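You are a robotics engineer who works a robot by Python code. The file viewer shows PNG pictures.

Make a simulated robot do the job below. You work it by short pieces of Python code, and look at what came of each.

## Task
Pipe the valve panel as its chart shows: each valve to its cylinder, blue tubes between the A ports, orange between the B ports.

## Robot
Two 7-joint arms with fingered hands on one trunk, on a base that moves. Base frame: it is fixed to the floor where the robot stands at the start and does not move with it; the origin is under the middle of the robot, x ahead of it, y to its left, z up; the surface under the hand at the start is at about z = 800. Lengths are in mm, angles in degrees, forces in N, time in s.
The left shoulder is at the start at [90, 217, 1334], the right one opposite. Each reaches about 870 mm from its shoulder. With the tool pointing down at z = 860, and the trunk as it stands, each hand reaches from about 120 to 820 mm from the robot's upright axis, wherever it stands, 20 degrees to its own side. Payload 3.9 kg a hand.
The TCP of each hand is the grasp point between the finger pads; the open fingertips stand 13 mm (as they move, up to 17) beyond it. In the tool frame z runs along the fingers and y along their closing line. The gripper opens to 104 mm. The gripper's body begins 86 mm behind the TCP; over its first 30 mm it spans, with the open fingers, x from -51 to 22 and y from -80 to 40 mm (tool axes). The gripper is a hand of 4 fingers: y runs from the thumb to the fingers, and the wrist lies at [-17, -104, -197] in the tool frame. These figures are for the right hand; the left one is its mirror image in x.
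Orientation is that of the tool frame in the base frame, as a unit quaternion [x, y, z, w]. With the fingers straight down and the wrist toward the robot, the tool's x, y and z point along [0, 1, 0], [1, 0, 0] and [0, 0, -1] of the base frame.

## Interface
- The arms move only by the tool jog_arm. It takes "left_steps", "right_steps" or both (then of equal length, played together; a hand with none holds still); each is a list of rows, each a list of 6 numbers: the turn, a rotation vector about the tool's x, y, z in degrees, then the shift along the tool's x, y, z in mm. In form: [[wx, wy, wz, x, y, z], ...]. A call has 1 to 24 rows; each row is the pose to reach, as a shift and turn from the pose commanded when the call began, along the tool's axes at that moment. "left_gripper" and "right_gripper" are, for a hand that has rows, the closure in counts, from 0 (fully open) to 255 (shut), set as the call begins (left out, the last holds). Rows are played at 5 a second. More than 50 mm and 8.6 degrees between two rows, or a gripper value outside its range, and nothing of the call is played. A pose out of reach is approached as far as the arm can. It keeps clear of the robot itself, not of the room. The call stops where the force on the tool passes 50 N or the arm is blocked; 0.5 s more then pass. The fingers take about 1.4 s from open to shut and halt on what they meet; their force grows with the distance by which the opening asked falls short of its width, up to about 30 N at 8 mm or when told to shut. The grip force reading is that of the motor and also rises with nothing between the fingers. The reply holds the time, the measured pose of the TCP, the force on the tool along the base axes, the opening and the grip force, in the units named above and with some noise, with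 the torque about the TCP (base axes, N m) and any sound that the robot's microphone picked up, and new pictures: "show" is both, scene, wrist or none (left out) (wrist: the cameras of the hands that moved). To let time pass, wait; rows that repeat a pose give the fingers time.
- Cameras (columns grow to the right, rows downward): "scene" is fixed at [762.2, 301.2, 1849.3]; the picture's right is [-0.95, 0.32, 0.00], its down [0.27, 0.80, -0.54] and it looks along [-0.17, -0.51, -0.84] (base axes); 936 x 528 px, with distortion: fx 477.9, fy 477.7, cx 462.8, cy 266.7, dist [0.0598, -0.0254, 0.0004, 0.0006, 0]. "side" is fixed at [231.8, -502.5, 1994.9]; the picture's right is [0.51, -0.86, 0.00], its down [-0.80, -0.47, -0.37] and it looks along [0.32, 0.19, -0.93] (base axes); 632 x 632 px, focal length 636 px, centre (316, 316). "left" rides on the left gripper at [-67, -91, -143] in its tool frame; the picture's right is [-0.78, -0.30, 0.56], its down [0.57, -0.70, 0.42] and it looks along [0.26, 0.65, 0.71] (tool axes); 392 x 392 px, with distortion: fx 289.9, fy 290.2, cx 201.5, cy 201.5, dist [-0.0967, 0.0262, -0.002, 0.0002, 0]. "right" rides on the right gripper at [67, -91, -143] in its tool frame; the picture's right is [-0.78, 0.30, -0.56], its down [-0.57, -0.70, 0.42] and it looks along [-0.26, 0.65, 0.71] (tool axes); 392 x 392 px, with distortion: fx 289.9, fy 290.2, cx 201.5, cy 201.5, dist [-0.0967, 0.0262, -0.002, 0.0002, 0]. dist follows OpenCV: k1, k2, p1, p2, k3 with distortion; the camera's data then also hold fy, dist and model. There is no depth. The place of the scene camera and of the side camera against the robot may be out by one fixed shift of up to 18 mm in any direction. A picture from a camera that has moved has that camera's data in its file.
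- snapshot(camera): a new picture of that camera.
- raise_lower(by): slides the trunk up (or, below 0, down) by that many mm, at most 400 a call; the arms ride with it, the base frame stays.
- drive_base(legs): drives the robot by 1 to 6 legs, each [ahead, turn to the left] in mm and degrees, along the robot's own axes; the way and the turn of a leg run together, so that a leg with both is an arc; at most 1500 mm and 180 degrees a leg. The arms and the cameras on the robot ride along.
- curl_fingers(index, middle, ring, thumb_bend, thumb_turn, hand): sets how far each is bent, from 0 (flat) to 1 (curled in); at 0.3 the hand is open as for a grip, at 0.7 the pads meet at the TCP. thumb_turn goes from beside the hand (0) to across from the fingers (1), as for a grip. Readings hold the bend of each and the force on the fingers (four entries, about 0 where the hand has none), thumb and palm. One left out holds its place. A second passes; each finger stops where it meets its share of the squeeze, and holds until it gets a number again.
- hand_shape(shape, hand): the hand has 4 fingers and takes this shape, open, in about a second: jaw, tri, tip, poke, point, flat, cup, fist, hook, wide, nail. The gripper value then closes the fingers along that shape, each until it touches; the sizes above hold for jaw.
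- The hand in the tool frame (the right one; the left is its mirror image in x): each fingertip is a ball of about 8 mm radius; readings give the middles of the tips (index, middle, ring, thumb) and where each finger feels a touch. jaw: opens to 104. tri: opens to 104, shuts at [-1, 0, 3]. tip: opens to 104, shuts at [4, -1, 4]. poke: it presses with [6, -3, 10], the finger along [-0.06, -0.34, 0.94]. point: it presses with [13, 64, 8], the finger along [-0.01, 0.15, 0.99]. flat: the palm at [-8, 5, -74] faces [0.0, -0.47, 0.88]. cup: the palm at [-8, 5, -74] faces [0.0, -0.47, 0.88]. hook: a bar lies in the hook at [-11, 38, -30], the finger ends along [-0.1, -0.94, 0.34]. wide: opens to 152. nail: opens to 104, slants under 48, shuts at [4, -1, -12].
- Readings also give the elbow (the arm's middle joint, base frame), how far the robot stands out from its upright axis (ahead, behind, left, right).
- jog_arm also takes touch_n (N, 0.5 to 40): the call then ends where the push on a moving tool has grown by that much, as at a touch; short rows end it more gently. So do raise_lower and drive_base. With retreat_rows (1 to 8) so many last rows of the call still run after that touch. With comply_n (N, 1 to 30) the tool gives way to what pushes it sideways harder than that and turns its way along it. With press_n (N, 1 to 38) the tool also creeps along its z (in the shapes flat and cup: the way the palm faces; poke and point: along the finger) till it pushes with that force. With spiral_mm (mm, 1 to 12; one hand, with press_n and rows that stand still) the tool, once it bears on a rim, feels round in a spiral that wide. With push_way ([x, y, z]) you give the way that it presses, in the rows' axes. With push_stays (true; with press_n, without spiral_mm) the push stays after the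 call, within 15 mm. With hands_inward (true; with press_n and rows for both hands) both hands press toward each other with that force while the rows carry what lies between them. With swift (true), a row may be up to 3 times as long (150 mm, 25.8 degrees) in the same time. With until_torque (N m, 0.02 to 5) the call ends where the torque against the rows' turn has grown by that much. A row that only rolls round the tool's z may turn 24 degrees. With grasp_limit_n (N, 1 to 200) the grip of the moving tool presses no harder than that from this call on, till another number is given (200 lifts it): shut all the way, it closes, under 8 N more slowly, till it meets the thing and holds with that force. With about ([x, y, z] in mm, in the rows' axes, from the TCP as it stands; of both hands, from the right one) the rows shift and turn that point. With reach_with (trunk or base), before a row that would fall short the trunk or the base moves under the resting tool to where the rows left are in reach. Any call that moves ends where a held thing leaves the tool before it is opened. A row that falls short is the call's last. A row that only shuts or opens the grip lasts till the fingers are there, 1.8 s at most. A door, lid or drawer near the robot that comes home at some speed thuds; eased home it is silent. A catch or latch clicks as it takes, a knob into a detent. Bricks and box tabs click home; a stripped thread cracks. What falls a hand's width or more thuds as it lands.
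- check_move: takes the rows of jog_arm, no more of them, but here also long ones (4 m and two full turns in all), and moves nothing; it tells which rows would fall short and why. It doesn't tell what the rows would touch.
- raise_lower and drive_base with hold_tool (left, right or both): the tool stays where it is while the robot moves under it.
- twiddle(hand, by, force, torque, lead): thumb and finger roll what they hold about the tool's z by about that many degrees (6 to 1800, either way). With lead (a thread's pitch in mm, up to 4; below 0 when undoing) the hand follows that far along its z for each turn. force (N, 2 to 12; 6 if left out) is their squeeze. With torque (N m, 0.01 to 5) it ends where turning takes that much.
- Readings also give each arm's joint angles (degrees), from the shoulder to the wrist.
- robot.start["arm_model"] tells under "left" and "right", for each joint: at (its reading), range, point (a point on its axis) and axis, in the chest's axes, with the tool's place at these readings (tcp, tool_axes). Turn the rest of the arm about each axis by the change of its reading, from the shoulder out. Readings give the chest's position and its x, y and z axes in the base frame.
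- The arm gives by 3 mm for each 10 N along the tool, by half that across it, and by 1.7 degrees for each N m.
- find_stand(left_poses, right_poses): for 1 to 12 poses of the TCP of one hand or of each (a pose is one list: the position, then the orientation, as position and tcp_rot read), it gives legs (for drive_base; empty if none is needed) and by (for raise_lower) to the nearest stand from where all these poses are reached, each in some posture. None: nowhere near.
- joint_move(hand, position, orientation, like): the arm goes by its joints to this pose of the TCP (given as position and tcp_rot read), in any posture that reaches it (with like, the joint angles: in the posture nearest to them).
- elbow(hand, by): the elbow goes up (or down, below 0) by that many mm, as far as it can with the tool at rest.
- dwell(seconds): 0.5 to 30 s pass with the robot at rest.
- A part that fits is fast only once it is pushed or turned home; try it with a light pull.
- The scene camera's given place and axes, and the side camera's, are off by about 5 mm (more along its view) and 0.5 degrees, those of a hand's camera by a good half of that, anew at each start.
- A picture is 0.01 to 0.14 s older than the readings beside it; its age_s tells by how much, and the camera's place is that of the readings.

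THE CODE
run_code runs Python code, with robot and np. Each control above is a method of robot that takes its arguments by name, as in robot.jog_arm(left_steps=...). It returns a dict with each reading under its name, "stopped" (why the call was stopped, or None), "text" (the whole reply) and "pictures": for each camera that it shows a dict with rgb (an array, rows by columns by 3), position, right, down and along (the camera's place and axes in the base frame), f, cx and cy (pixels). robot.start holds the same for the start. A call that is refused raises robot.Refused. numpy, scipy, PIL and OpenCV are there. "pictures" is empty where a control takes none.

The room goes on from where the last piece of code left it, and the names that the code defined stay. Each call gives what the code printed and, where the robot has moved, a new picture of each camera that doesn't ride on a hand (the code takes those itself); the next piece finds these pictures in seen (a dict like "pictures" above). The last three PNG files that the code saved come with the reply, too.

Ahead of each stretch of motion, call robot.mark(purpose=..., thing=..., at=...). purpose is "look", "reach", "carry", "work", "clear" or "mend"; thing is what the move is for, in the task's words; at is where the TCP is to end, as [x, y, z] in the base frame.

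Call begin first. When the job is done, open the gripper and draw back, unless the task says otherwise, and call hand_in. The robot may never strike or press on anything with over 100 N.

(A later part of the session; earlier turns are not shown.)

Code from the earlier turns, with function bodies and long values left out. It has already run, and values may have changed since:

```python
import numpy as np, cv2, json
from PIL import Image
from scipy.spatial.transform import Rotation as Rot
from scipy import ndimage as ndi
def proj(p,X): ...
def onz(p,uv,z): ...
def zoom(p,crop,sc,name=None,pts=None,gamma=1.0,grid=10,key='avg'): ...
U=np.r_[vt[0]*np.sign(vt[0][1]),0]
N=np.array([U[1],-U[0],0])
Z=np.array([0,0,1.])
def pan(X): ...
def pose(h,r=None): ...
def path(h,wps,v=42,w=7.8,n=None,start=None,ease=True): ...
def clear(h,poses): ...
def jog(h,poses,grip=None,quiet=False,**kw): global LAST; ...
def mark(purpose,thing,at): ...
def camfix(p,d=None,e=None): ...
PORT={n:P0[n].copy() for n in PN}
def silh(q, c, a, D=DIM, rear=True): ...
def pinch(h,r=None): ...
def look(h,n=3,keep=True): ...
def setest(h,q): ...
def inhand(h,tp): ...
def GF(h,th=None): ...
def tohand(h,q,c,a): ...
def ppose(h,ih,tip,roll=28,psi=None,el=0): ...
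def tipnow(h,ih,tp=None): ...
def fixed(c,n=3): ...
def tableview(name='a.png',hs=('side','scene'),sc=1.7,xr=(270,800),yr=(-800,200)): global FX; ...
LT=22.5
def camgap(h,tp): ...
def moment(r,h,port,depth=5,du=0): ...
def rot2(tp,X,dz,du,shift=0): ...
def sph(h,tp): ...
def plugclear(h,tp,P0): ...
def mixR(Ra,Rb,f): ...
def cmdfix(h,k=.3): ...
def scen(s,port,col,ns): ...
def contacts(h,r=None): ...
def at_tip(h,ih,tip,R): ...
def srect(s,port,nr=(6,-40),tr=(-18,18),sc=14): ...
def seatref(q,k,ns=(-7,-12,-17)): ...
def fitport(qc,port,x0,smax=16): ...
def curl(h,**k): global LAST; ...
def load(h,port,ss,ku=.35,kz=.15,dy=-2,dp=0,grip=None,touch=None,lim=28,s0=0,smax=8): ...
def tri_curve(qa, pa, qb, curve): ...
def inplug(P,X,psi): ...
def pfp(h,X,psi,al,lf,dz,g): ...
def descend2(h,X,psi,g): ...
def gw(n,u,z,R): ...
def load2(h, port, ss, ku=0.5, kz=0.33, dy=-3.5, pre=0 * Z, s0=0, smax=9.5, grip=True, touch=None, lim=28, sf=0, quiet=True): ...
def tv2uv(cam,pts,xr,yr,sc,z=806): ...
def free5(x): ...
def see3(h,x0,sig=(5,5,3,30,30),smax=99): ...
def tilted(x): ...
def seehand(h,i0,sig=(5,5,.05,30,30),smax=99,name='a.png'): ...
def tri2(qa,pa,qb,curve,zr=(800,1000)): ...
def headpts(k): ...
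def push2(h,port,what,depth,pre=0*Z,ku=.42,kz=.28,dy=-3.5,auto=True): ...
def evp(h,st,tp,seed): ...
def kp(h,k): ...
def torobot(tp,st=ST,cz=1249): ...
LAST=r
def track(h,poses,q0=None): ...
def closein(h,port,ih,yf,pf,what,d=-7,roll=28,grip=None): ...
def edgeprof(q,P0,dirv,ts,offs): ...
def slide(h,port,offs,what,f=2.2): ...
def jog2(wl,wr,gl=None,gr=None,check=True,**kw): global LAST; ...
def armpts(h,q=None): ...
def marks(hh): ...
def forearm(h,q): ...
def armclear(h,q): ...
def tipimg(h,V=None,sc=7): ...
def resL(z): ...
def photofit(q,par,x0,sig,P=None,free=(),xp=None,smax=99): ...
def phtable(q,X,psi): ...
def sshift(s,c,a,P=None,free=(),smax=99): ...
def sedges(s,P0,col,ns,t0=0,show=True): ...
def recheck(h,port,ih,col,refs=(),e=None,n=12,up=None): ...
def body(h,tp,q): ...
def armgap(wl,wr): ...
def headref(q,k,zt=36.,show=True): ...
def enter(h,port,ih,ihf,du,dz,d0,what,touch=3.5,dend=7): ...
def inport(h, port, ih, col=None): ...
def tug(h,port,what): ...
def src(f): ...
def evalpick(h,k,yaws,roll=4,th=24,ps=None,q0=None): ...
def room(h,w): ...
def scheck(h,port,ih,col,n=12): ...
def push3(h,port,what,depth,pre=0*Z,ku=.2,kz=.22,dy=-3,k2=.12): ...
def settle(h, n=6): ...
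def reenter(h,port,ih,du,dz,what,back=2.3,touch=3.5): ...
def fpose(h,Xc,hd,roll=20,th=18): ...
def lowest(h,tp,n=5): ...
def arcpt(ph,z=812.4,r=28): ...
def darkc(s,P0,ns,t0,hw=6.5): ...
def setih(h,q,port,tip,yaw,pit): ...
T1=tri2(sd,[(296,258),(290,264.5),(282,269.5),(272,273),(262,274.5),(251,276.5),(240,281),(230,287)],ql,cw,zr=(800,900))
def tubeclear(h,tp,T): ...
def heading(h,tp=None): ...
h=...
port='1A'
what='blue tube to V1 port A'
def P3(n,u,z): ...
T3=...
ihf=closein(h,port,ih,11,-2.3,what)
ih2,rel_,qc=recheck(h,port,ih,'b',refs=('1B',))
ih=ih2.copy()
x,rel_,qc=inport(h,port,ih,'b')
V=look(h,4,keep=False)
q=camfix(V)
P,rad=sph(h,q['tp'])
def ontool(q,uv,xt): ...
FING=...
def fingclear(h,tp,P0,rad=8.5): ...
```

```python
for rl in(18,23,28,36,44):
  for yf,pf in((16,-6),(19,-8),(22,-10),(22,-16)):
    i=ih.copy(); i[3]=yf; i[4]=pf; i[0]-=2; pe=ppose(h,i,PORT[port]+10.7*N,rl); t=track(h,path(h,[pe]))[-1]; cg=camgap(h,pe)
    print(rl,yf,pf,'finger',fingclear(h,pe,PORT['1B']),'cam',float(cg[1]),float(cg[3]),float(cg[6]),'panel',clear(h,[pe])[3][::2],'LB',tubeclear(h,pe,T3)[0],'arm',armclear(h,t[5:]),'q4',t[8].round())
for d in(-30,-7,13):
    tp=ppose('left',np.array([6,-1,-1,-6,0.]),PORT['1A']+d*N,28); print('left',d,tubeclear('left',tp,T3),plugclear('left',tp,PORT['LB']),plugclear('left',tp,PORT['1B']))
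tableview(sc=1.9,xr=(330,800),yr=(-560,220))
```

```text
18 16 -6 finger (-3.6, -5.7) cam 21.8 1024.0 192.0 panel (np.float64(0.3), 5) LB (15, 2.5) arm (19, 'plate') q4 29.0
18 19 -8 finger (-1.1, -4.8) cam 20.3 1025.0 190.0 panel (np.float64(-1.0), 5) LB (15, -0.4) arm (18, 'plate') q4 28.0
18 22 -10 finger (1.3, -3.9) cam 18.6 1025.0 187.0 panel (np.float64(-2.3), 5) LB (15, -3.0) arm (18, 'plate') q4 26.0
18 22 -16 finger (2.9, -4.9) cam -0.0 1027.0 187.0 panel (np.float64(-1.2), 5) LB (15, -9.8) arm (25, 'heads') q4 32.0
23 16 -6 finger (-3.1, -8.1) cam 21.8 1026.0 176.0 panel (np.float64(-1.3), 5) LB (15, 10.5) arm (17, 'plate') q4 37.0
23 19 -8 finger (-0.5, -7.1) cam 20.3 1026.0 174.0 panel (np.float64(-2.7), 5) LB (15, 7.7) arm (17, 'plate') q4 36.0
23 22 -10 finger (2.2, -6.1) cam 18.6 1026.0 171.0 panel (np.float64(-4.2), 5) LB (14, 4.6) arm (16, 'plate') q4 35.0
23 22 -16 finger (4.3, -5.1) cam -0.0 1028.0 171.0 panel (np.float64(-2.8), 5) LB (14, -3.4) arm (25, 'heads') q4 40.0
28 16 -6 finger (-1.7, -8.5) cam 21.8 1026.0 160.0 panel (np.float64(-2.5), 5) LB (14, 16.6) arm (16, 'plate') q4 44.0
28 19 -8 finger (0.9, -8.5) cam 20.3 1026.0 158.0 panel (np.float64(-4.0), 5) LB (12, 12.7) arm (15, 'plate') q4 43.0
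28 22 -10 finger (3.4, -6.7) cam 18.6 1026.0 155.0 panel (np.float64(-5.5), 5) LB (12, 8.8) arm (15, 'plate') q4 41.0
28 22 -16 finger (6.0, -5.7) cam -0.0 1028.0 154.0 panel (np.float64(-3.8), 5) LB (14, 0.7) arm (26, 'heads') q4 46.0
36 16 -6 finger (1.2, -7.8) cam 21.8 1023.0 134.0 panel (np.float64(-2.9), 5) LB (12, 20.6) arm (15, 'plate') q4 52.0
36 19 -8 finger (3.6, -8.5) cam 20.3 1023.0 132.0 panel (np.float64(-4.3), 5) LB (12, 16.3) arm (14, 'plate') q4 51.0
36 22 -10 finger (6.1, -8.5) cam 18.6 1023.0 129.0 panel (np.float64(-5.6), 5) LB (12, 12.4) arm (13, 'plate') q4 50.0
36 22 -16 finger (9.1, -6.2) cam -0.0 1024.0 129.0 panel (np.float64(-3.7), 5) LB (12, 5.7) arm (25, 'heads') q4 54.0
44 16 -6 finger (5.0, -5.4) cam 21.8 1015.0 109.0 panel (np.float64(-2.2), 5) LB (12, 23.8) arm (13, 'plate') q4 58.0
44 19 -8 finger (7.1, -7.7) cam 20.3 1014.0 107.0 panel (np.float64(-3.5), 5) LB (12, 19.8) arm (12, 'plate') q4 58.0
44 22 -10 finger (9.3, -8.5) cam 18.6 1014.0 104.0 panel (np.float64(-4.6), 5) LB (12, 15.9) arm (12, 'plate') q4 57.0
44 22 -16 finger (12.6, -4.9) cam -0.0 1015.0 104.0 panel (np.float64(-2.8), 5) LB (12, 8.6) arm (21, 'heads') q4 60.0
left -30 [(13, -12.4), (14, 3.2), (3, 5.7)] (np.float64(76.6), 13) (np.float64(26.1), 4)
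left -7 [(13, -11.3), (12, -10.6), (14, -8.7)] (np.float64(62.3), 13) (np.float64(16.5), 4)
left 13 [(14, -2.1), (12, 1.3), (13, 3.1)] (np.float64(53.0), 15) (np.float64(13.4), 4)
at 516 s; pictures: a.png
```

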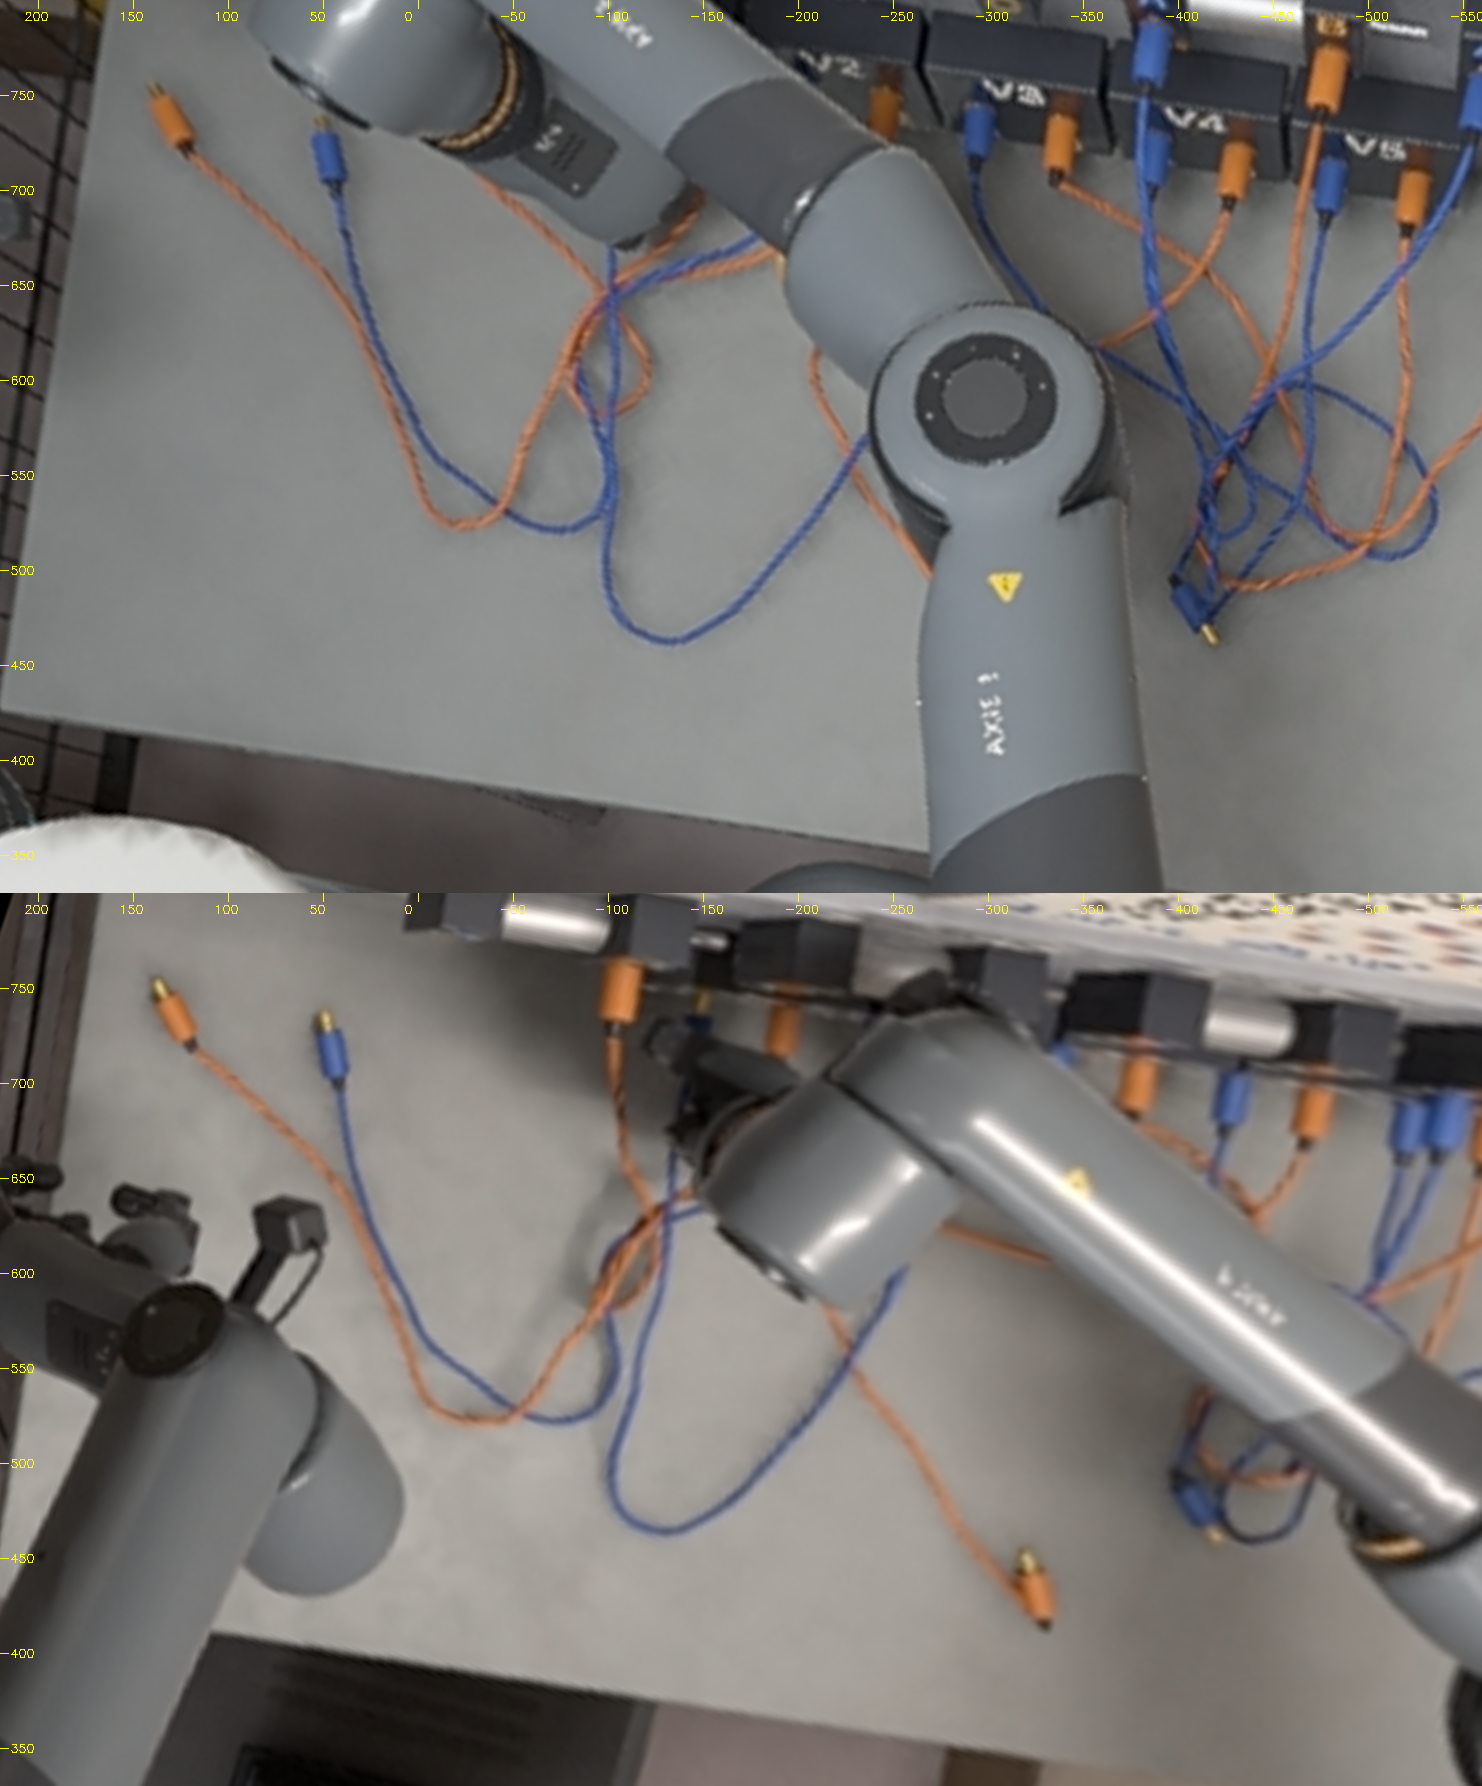

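```python
V=look(h,5,keep=False); qc=camfix(V); qc['tp']=V['tcp']; setest(h,qc)
b=[seatref(qc,k) for k in('1B','2A')]
x,pf,P,rms=photofit(qc,inhand(h,qc['tp']),np.array([5.4,3.2,-2.6,13,0]),[5,5,.05,30,3],smax=19); t_,a_=tipnow(h,x); print(x.round(2),rms,(pan(t_)-pan(PORT[port]))[0].round(2),np.degrees([a_@U,a_@Z]).round(1),contacts(h))
def pinc(q,P0,ns,hw=6):
    ts=np.arange(-hw,hw+.01,.1); out=[]
    for n in ns:
        uv=proj(q,P0+n*N+ts[:,None]*U); I=np.stack([ndi.map_coordinates(q['avg'][...,c],[uv[:,1],uv[:,0]],order=3) for c in range(3)],-1); y=(I[:,0]+I[:,1]-2*I[:,2])/(I.sum(1)+30)
        v=np.clip((y-y[[0,1,-2,-1]].mean())/(.5*y.max()),0,1); out.append((n,round(float(v@ts/v.sum()),2),round(v.sum()*.1,1)))
    return out
print(pinc(qc,PORT[port],[-2,-4,-6,-8])); s=fixed('scene',16); print(scen(s,port,'p',np.array([-2,-4,-6,-8.])))
print(pan(qc['position']))
Image.fromarray(np.hstack([zoom(qc,(150,230,240,300),10,gamma=.5,pts=proj(qc,np.array([PORT[port]-k*N for k in(0,5,10,20,30,40)]))),zoom(qc,(130,250,260,351),7,gamma=.5)[:700]])).save('a.png')
```

```text
1B seen at du,width [(np.float64(-0.81), np.float32(13.7)), (np.float64(-0.93), np.float32(13.7)), (np.float64(-0.91), np.float32(13.9))] rear end n -24.3
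   2A seen at du,width [(np.float64(-0.48), np.float32(14.7)), (np.float64(-0.45), np.float32(14.6)), (np.float64(-0.52), np.float32(14.9))] rear end n -24.1
[ 5.65  2.74 -2.6  13.84  0.39] 2.359754347561484 [ 0.42 -0.52  0.67] [0.7 3.6] [array([ 0.1, -5.7, -2.2]), array([-1.8,  6.3, -3.2])]
[(-2, -0.59, np.float32(6.9)), (-4, -0.62, np.float32(7.2)), (-6, -0.66, np.float32(7.0)), (-8, -0.69, np.float32(7.0))]
[(-0.8, 54), (-0.7, 56), (-0.6, 50), (-0.4, 33)]
[[   3.55427806  158.95794244 1029.3326572 ]]
at 516 s; pictures: a.png
```

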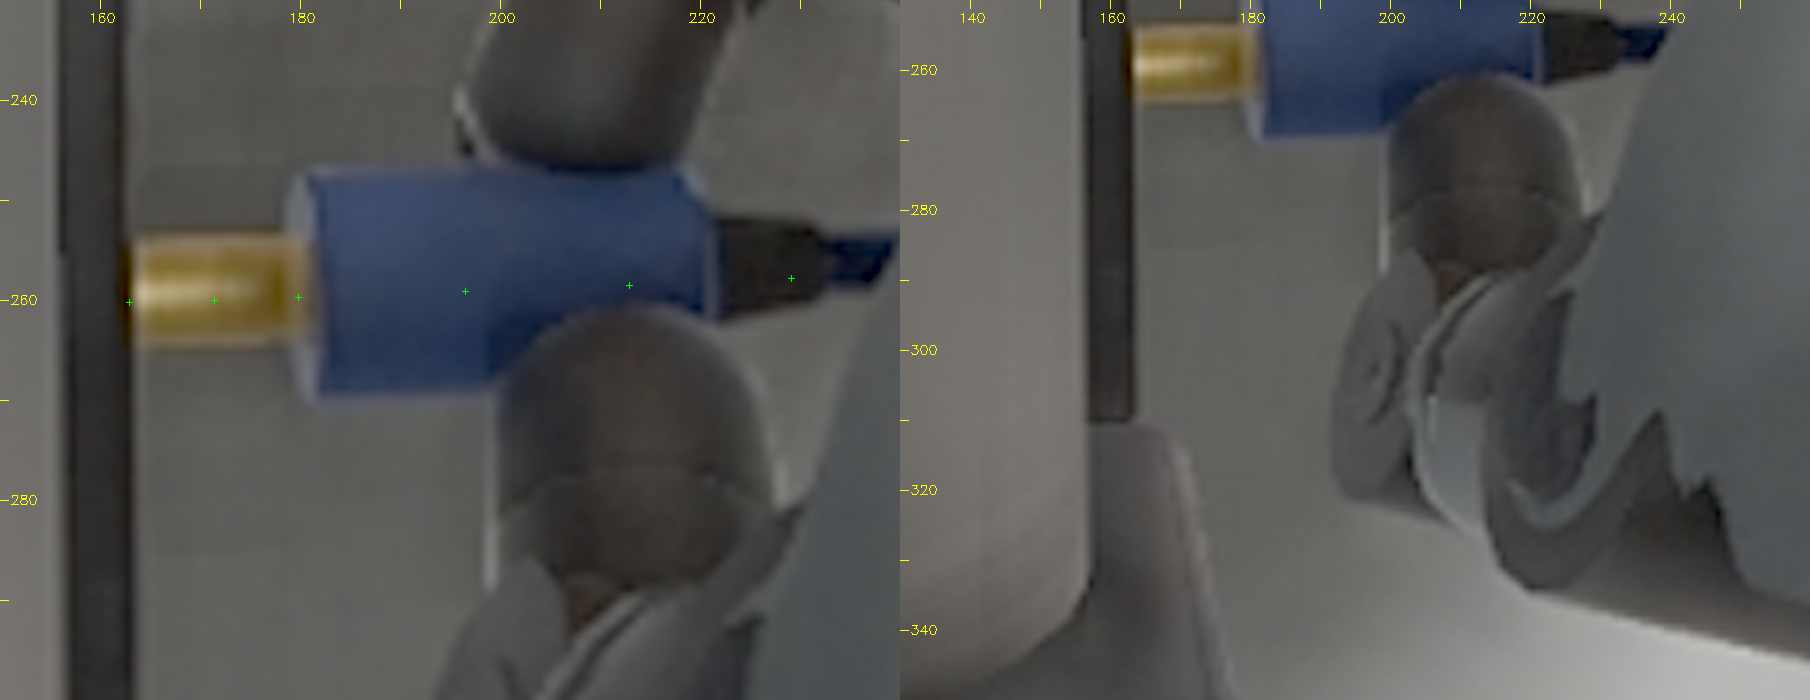

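```python
ia=x.copy(); t_,a_=tipnow(h,ia); t0=t_-.2*U-.6*Z-.4*N
def Rfor(yf,pf,rl): 
    i=ia.copy(); i[3]=yf; i[4]=pf; return ppose(h,i,PORT[port],rl)[1]
p,R=pose(h); Rn=Rfor(11,-2.3,28); dR=R@Rn.T; print('orientation error',Rot.from_matrix(dR).as_rotvec(degrees=True).round(1))
w=[]
for d,yf,pf,rl,gq,f in((-.8,11.3,-2.3,30,0,.3),(-1.3,12,-2.3,32.5,0,.8),(-.6,12.5,-2.4,33,0,1),(.7,13,-2.6,33,0,1),(2,13.4,-3,33,.1,1),(3.2,13.8,-3.5,33,.5,1),(4.4,14,-4,33,.9,1),(5.6,14,-4,33,1,1),(6.6,14,-4,33,1,1)):
    i2=ia.copy(); i2[3:]=ia[3:]*(1-gq)+np.array([yf,pf])*gq
    w.append(at_tip(h,i2,t0+d*N+(1-f)*(.2*U+.6*Z),dR@Rfor(yf,pf,rl)))
print([fingclear(h,x_,PORT['1B'])[0] for x_ in w],camgap(h,w[-1]))
mark('work',what,w[-1][0]+4*N); r=jog(h,w,touch_n=3.5); moment(r,h,port,depth=3); print(contacts(h))
x,rel_,qc=inport(h,port,ia,'b')
```

```text
orientation error [ 0.3  0.1 -0.5]
[5.6, 7.3, 7.2, 6.6, 6.0, 5.2, 4.3, 3.3, 2.5] ('cam n max', np.float64(19.3), 'z', np.float64(1025.0), np.float64(1055.0), 'u', np.float64(145.0))
t=517.7 stop=stopped in row 8 (right hand): the force on the tool changed by as much as was asked; the commanded pose now lies on the row's line, as far along as the tool got right pos=[ 720.9 -121.1  845.8] pan=[-26.7 172.7 845.8] F=[-1.2, 0.7, -0.4] T=[-0.02, 0.02, -0.09] w=2.5 gf=13.2 ff=[13.4, 0.0, 0.1, 0.0, 12.2, 0.0]
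   tips [8.3, 8.2, -10.4] [-2.2, -14.2, -12.0] q [81.5, 3.5, -73.7, 52.9, -109.3, 87.1, 6.8] chest z 1155.8
   extra {'right_touch': [[4.6, 2.9, -9.2], None, None, [0.0, -9.1, -7.8]], "right joints allow a turn about the tool's z of": [200.0, -130.0], 'stopped in row 8 (right hand)': "the force on the tool changed by as much as was asked; the commanded pose now lies on the row's line, as far along as the tool got"}
   F n,u,z [-1.3  0.5 -0.4] moment about tip n,u,z [ -19.   17. -103.] []
[array([ 0.3, -4.9, -3. ]), array([-0.8,  7.8, -5.5])]
  in hand [ 5.5  3.3 -2.6 10.  -3.3] 2.6 tip [ 1.4 -3.1 -0.1] axis [-3.9 -1.8] 14.4
   edges [-7.46  3.01] centre -2.22 width 10.5 levels [67. 16. 19.]
   upper edge if in line -7.0
at 518 s; pictures: scene, side, a.png
```

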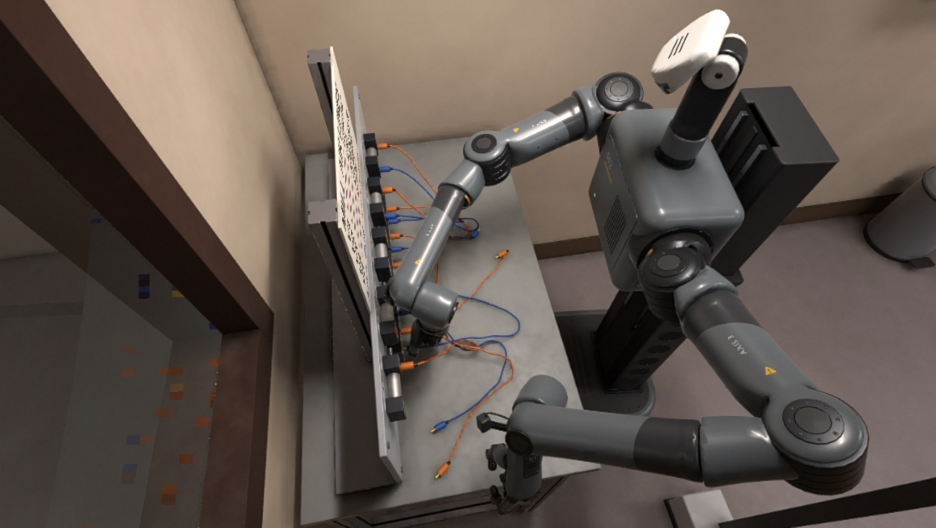

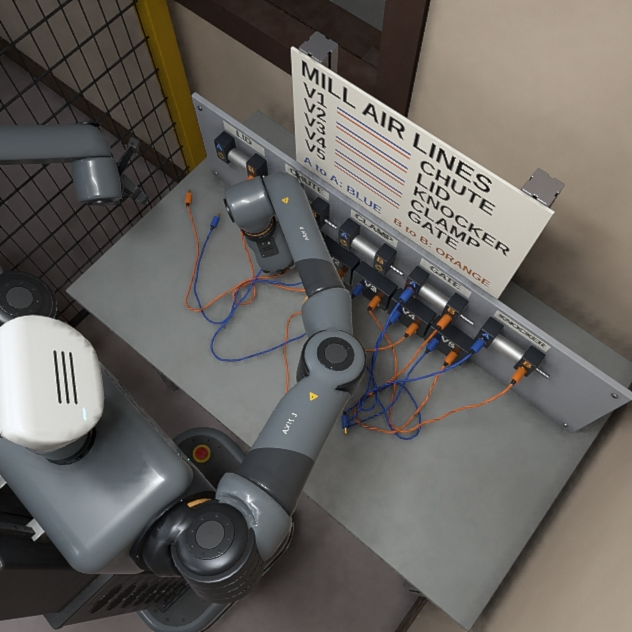

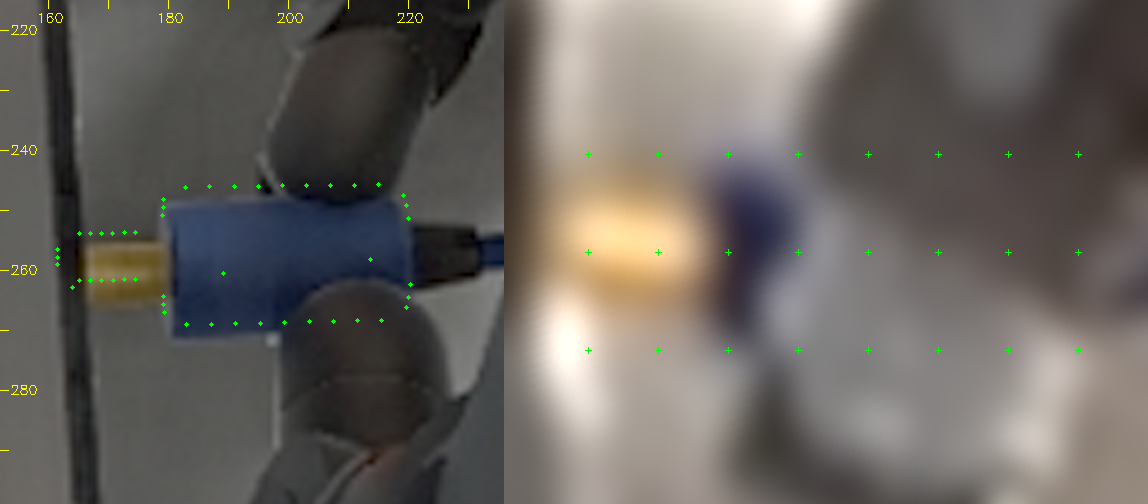

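```python
s0=1.5; mark('work',what,pose(h)[0]+8.5*N)
r,F,M=load2(h,port,list(np.r_[.5,s0+np.array([.1,1.3,2.7,4.1,5.5,6.7])]),ku=.36,kz=.27,dy=-3.5,pre=-.5*U+.3*Z,s0=s0)
V=look(h,4,keep=False); q=camfix(V); q['tp']=V['tcp']; print(fingclear(h,q['tp'],PORT['1B']))
Image.fromarray(np.hstack([zoom(q,(140,140,300,340),4,gamma=.5),cv2.resize(srect(fixed('scene',12),port),(1022,800))])).save('a.png')
```

```text
t 519.3 None [-21.3 173.5 846.2] [28.2, 0.0, 0.1, 0.0, 23.4, 0.0] 0.9
   F n,u,z [-8.1 -2.5 -1.4] moment about tip n,u,z [ 14.  44. -75.] []
   [array([ 0.1, -6. , -4.5]), array([-2.8,  6. , -6. ])] 19.3
(4.0, -8.5)
at 519 s; pictures: scene, side, a.png
```

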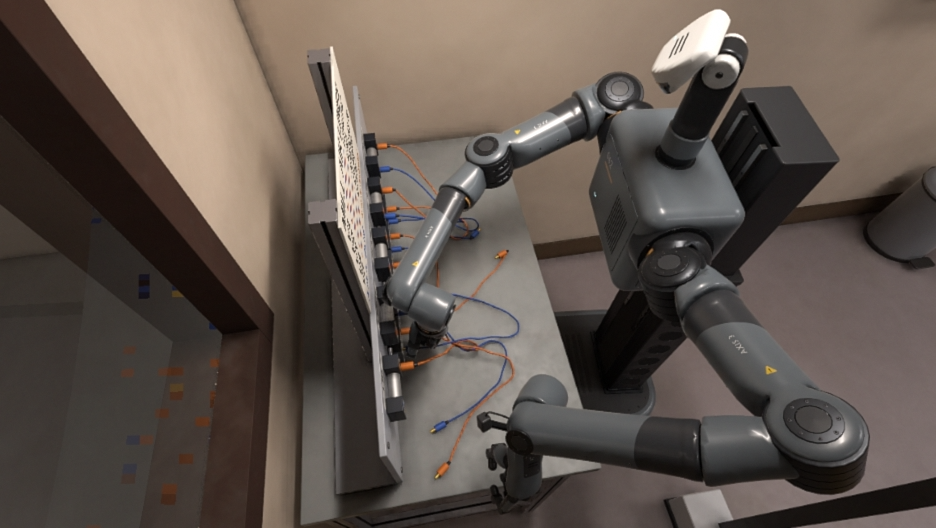

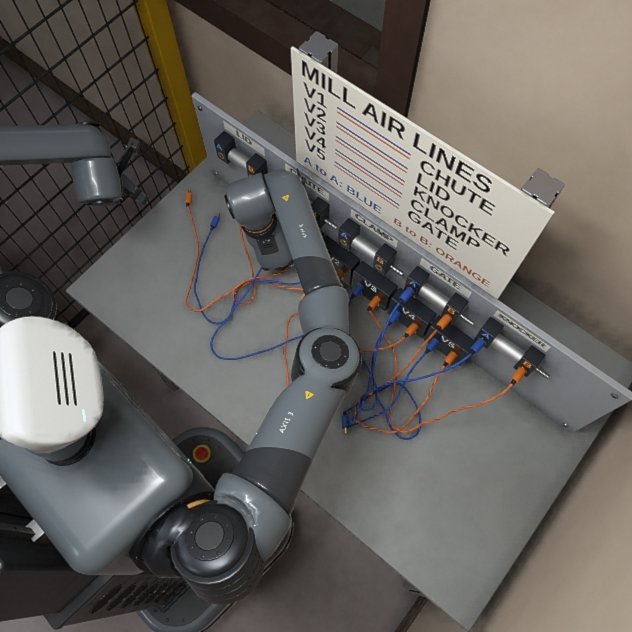

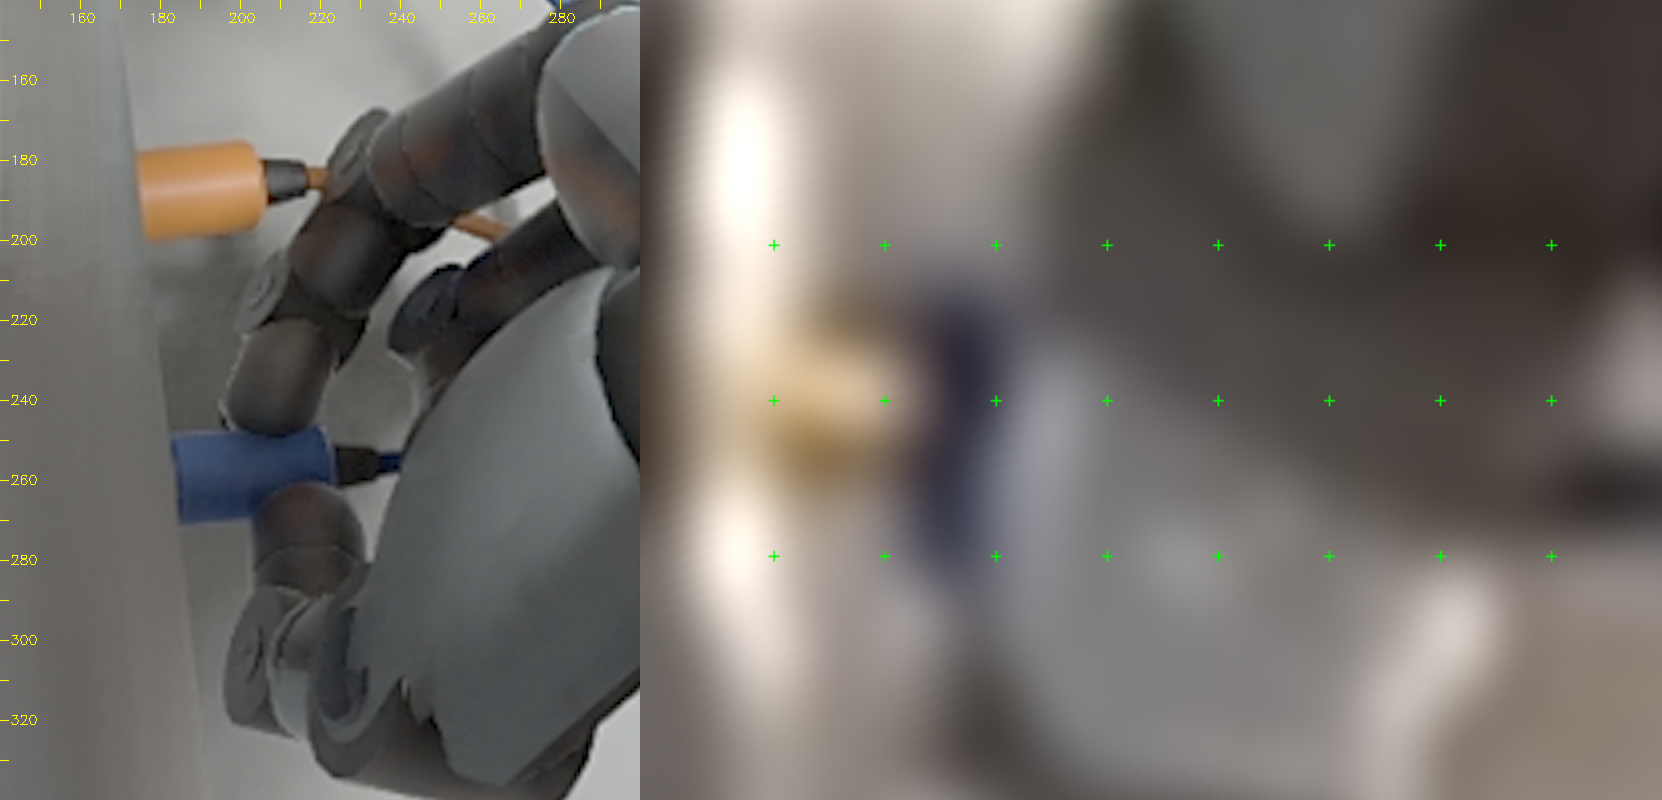

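```python
tp=pose(h); g_=pinch(h); i5=ia.copy(); i5[2]=-4.5; c5,a5=inhand(h,tp)(i5); F_=tp[1]@GF(h); w=[]
for k,s_ in enumerate([1.3,2.6,3.9,5.2,6.4,7.5,8.5]):
    f=min(1,(k+1)/4); l=min(s_,6); 
    Rp=Rot.from_rotvec(np.radians(-2*f)*F_[:,1]).as_matrix(); t1=(g_+Rp@(tp[0]-g_),Rp@tp[1])
    t1=rot2(t1,g_,-1.8*l/6,0)
    Rr=Rot.from_rotvec(np.radians(7*f)*N).as_matrix(); t1=(c5+Rr@(t1[0]-c5),Rr@t1[1])
    w.append((t1[0]+s_*N+l*(.28*U+.28*Z),t1[1]))
for x_ in w[::2]: print(fingclear(h,x_,PORT['1B'])[0],camgap(h,x_),np.degrees(np.arcsin((x_[1]@GF(h))[2,1])).round(1))
print(armclear(h,track(h,w)[-1,5:]))
if camgap(h,w[-1])[1]<28 and camgap(h,w[-1])[3]>1016:
    r=jog(h,w,touch_n=14,quiet=True); print(r['t'],r['stopped'],pan(pose(h)[0]).round(1),r[h+'_finger forces'],r[h+'_gripper_width']); moment(r,h,port); print(contacts(h))
    V=look(h,4,keep=False); q=camfix(V); q['tp']=V['tcp']
    Image.fromarray(np.hstack([zoom(q,(140,140,300,340),4,gamma=.5),cv2.resize(srect(fixed('scene',12),port),(1022,800))])).save('a.png')
```

```text
3.3 ('cam n max', np.float64(19.1), 'z', np.float64(1027.0), np.float64(1056.0), 'u', np.float64(139.0)) 34.3
3.2 ('cam n max', np.float64(18.7), 'z', np.float64(1025.0), np.float64(1055.0), 'u', np.float64(128.0)) 37.5
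2.5 ('cam n max', np.float64(19.6), 'z', np.float64(1025.0), np.float64(1054.0), 'u', np.float64(123.0)) 39.1
0.9 ('cam n max', np.float64(21.7), 'z', np.float64(1025.0), np.float64(1054.0), 'u', np.float64(123.0)) 39.1
(14, 'plate')
520.9 None [[-16.9 176.6 848.8]] [33.9, 0.1, 0.0, 0.1, 22.9, 0.0] 0.3
   F n,u,z [-19.5  -7.4  -2. ] moment about tip n,u,z [-90. 150. -11.] []
[array([ 0.2, -7.2, -4.1]), array([-3.8,  4.6, -6.9])]
at 521 s; pictures: scene, side, a.png
```

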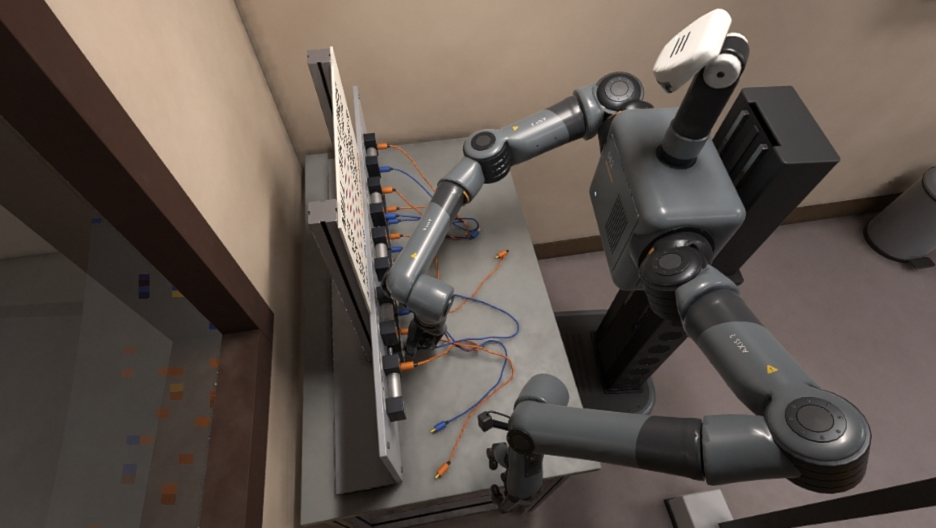

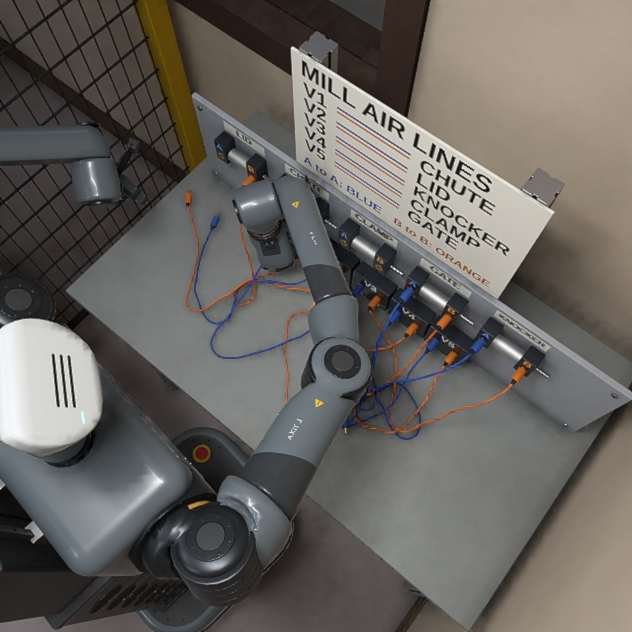

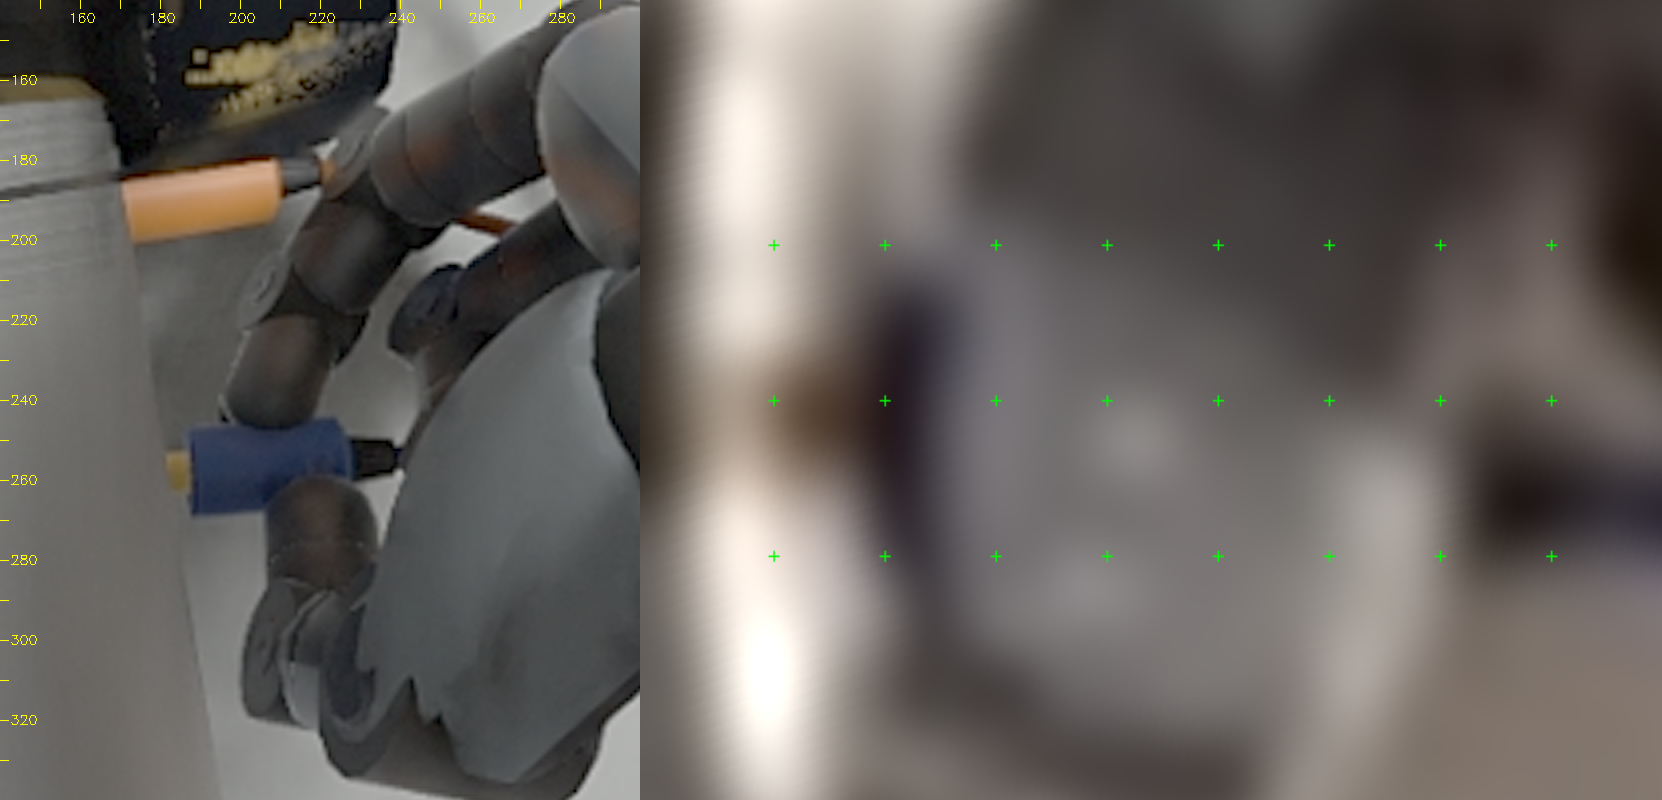

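```python
tp=pose(h); g_=pinch(h)
w=[rot2(tp,g_,dz_,0,s_*N+u_*U) for dz_,s_,u_ in((-.3,0,-.9),(-.7,.2,-1.8),(-1.1,.7,-2.5),(-1.4,1.4,-2.8),(-1.5,2,-2.9),(-1.5,2,-2.9))]
r=jog(h,w,touch_n=6,quiet=True); print(r['t'],r['stopped'],pan(pose(h)[0]).round(1),r[h+'_finger forces'],r[h+'_gripper_width']); moment(r,h,port); print(contacts(h),camgap(h,pose(h)))
V=look(h,4,keep=False); q=camfix(V); q['tp']=V['tcp']
Image.fromarray(np.hstack([zoom(q,(140,140,300,340),4,gamma=.5),cv2.resize(srect(fixed('scene',12),port),(1022,800))])).save('a.png')
```

```text
522.2 None [[-14.9 176.2 849.1]] [33.4, 0.1, 0.0, 0.1, 24.2, 0.0] 0.0
   F n,u,z [-21.4  -4.7  -2.9] moment about tip n,u,z [ -80.  112. -116.] []
[array([ 0.6, -7.2, -4.2]), array([-4.7,  4.2, -7. ])] ('cam n max', np.float64(18.5), 'z', np.float64(1026.0), np.float64(1055.0), 'u', np.float64(124.0))
at 522 s; pictures: scene, side, a.png
```

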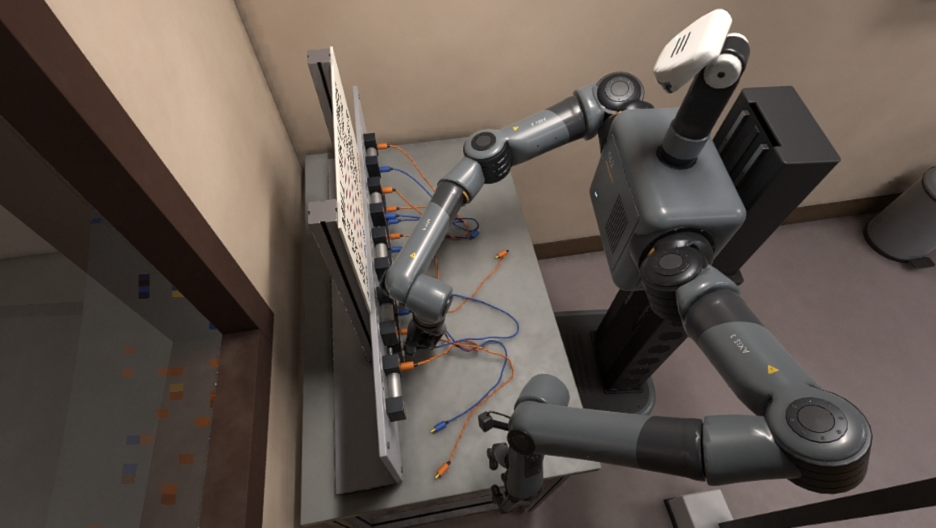

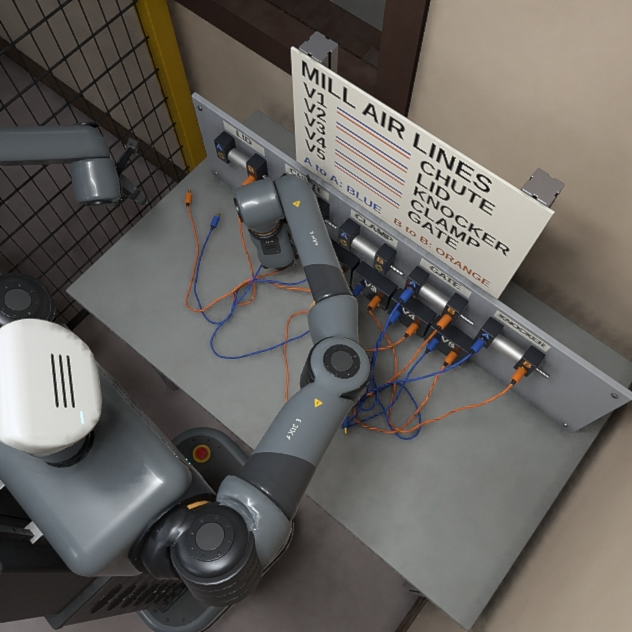

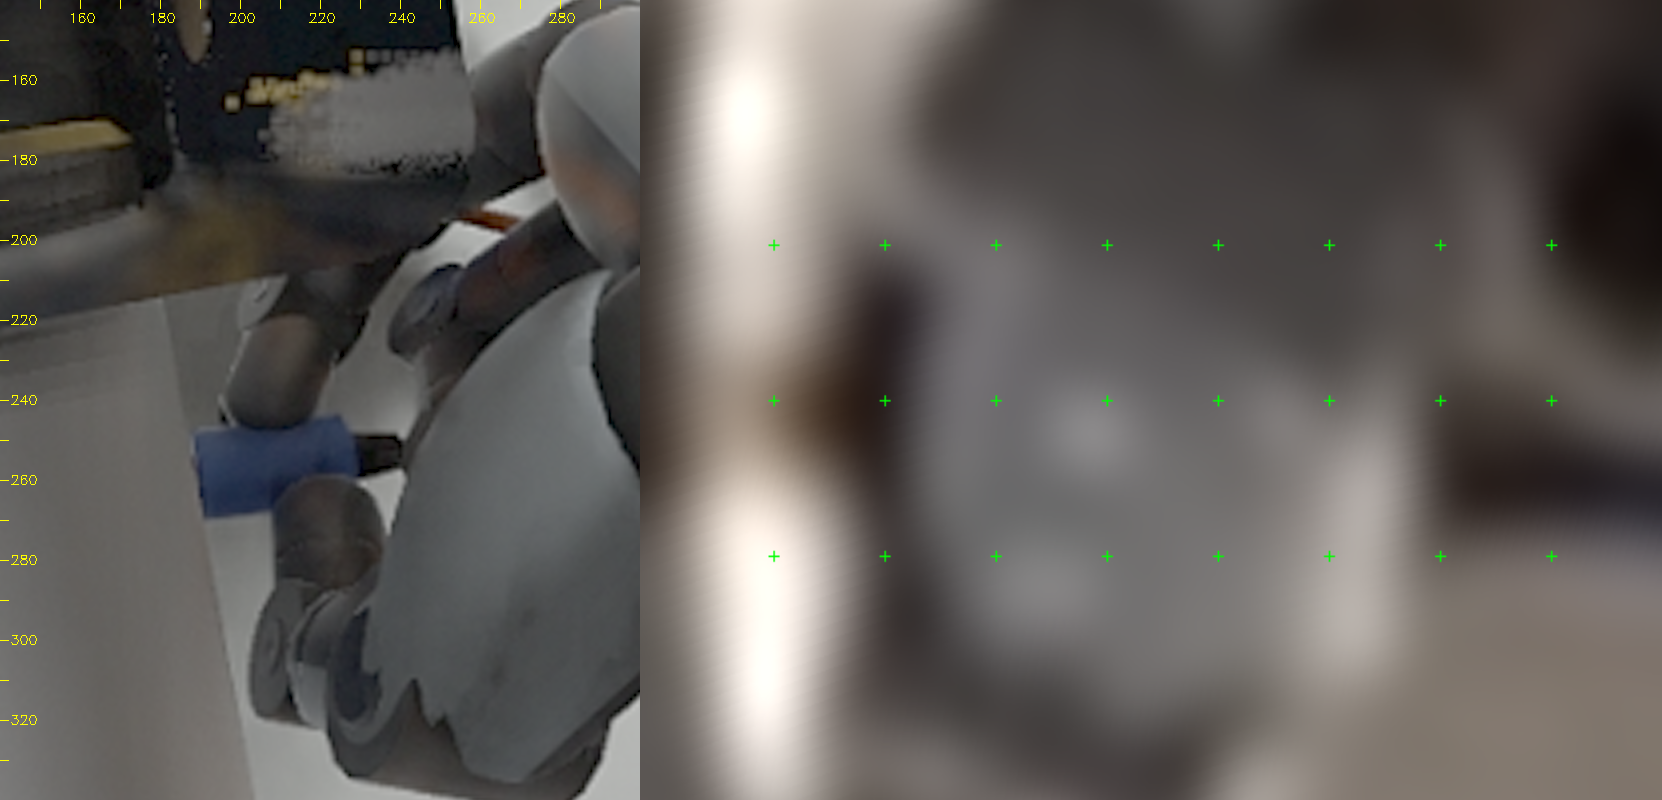

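```python
p,R=pose(h); mark('mend',what,p-8*N)
r=jog(h,[(p-d*N-e*U-z_*Z,R) for d,e,z_ in((2.5,.3,.2),(5.5,.7,.5),(8.3,1,.8))],quiet=True); moment(r,h,port)
ig=np.array([7.5,3.,-2,15,-6]); tg=ppose(h,ig,PORT[port]+8*N,36); print(fingclear(h,tg,PORT['1B']),camgap(h,tg),(pan(tg[0])-pan(pose(h)[0])).round(1))
cmdfix(h); p,R=pose(h)
r=jog(h,[(p,R),((p+tg[0])/2,mixR(R,tg[1],.5)),tg,tg],grip=211); moment(r,h,port)
V=look(h,4,keep=False); qc=camfix(V); qc['tp']=V['tcp']; setest(h,qc); b=seatref(qc,'1B')
i0=tohand(h,qc,PORT[port]+(8-LT)*N,N); x,pf,P,rms=photofit(qc,inhand(h,qc['tp']),i0,[5,5,.05,30,2],smax=11); t_,a_=tipnow(h,x); print(i0.round(1),x.round(1),(pan(t_)-pan(PORT[port]))[0].round(1),np.degrees([a_@U,a_@Z]).round(1))
c,a=inhand(h,qc['tp'])(x)
Image.fromarray(np.hstack([zoom(qc,(140,140,300,340),4,gamma=.5,pts=proj(qc,np.vstack([silh(qc,c,a)[0],[PORT[port]-k*N for k in(0,15,30,45)]]))),cv2.resize(srect(fixed('scene',12),port),(1022,800))])).save('a.png')
```

```text
F n,u,z [-5.6 -0.   1.4] moment about tip n,u,z [ -48.  137. -155.] []
(5.6, -8.5) ('cam n max', np.float64(14.0), 'z', np.float64(1024.0), np.float64(1053.0), 'u', np.float64(136.0)) [[-5.5  2.5 -4.8]]
t=526.0 stop=None right pos=[ 727.5 -116.1  845.5] pan=[-20.9 178.7 845.5] F=[-1.8, 0.4, 0.4] T=[-0.03, 0.05, -0.12] w=20.5 gf=0.0 ff=[0.0, 0.0, 0.0, 0.0, 0.0, 0.1]
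   tips [9.0, 16.9, -10.7] [0.7, -17.9, -12.8] q [80.7, 4.6, -73.6, 54.4, -109.6, 83.9, 9.0] chest z 1155.4
   extra {"right joints allow a turn about the tool's z of": [200.0, -130.0]}
   F n,u,z [-1.8  0.1  0.4] moment about tip n,u,z [ -33.   73. -109.] []
   1B seen at du,width [(np.float64(-0.01), np.float32(13.6)), (np.float64(-0.23), np.float32(13.7)), (np.float64(-0.17), np.float32(14.0))] rear end n -25.2
[ 8.1  0.9 -0.9 14.7 -6.1] [ 6.3  0.3 -0.9 14.4 -6. ] [ 6.2 -0.1 -0.3] [-0.4 -0.1]
at 526 s; pictures: scene, side, a.png
```

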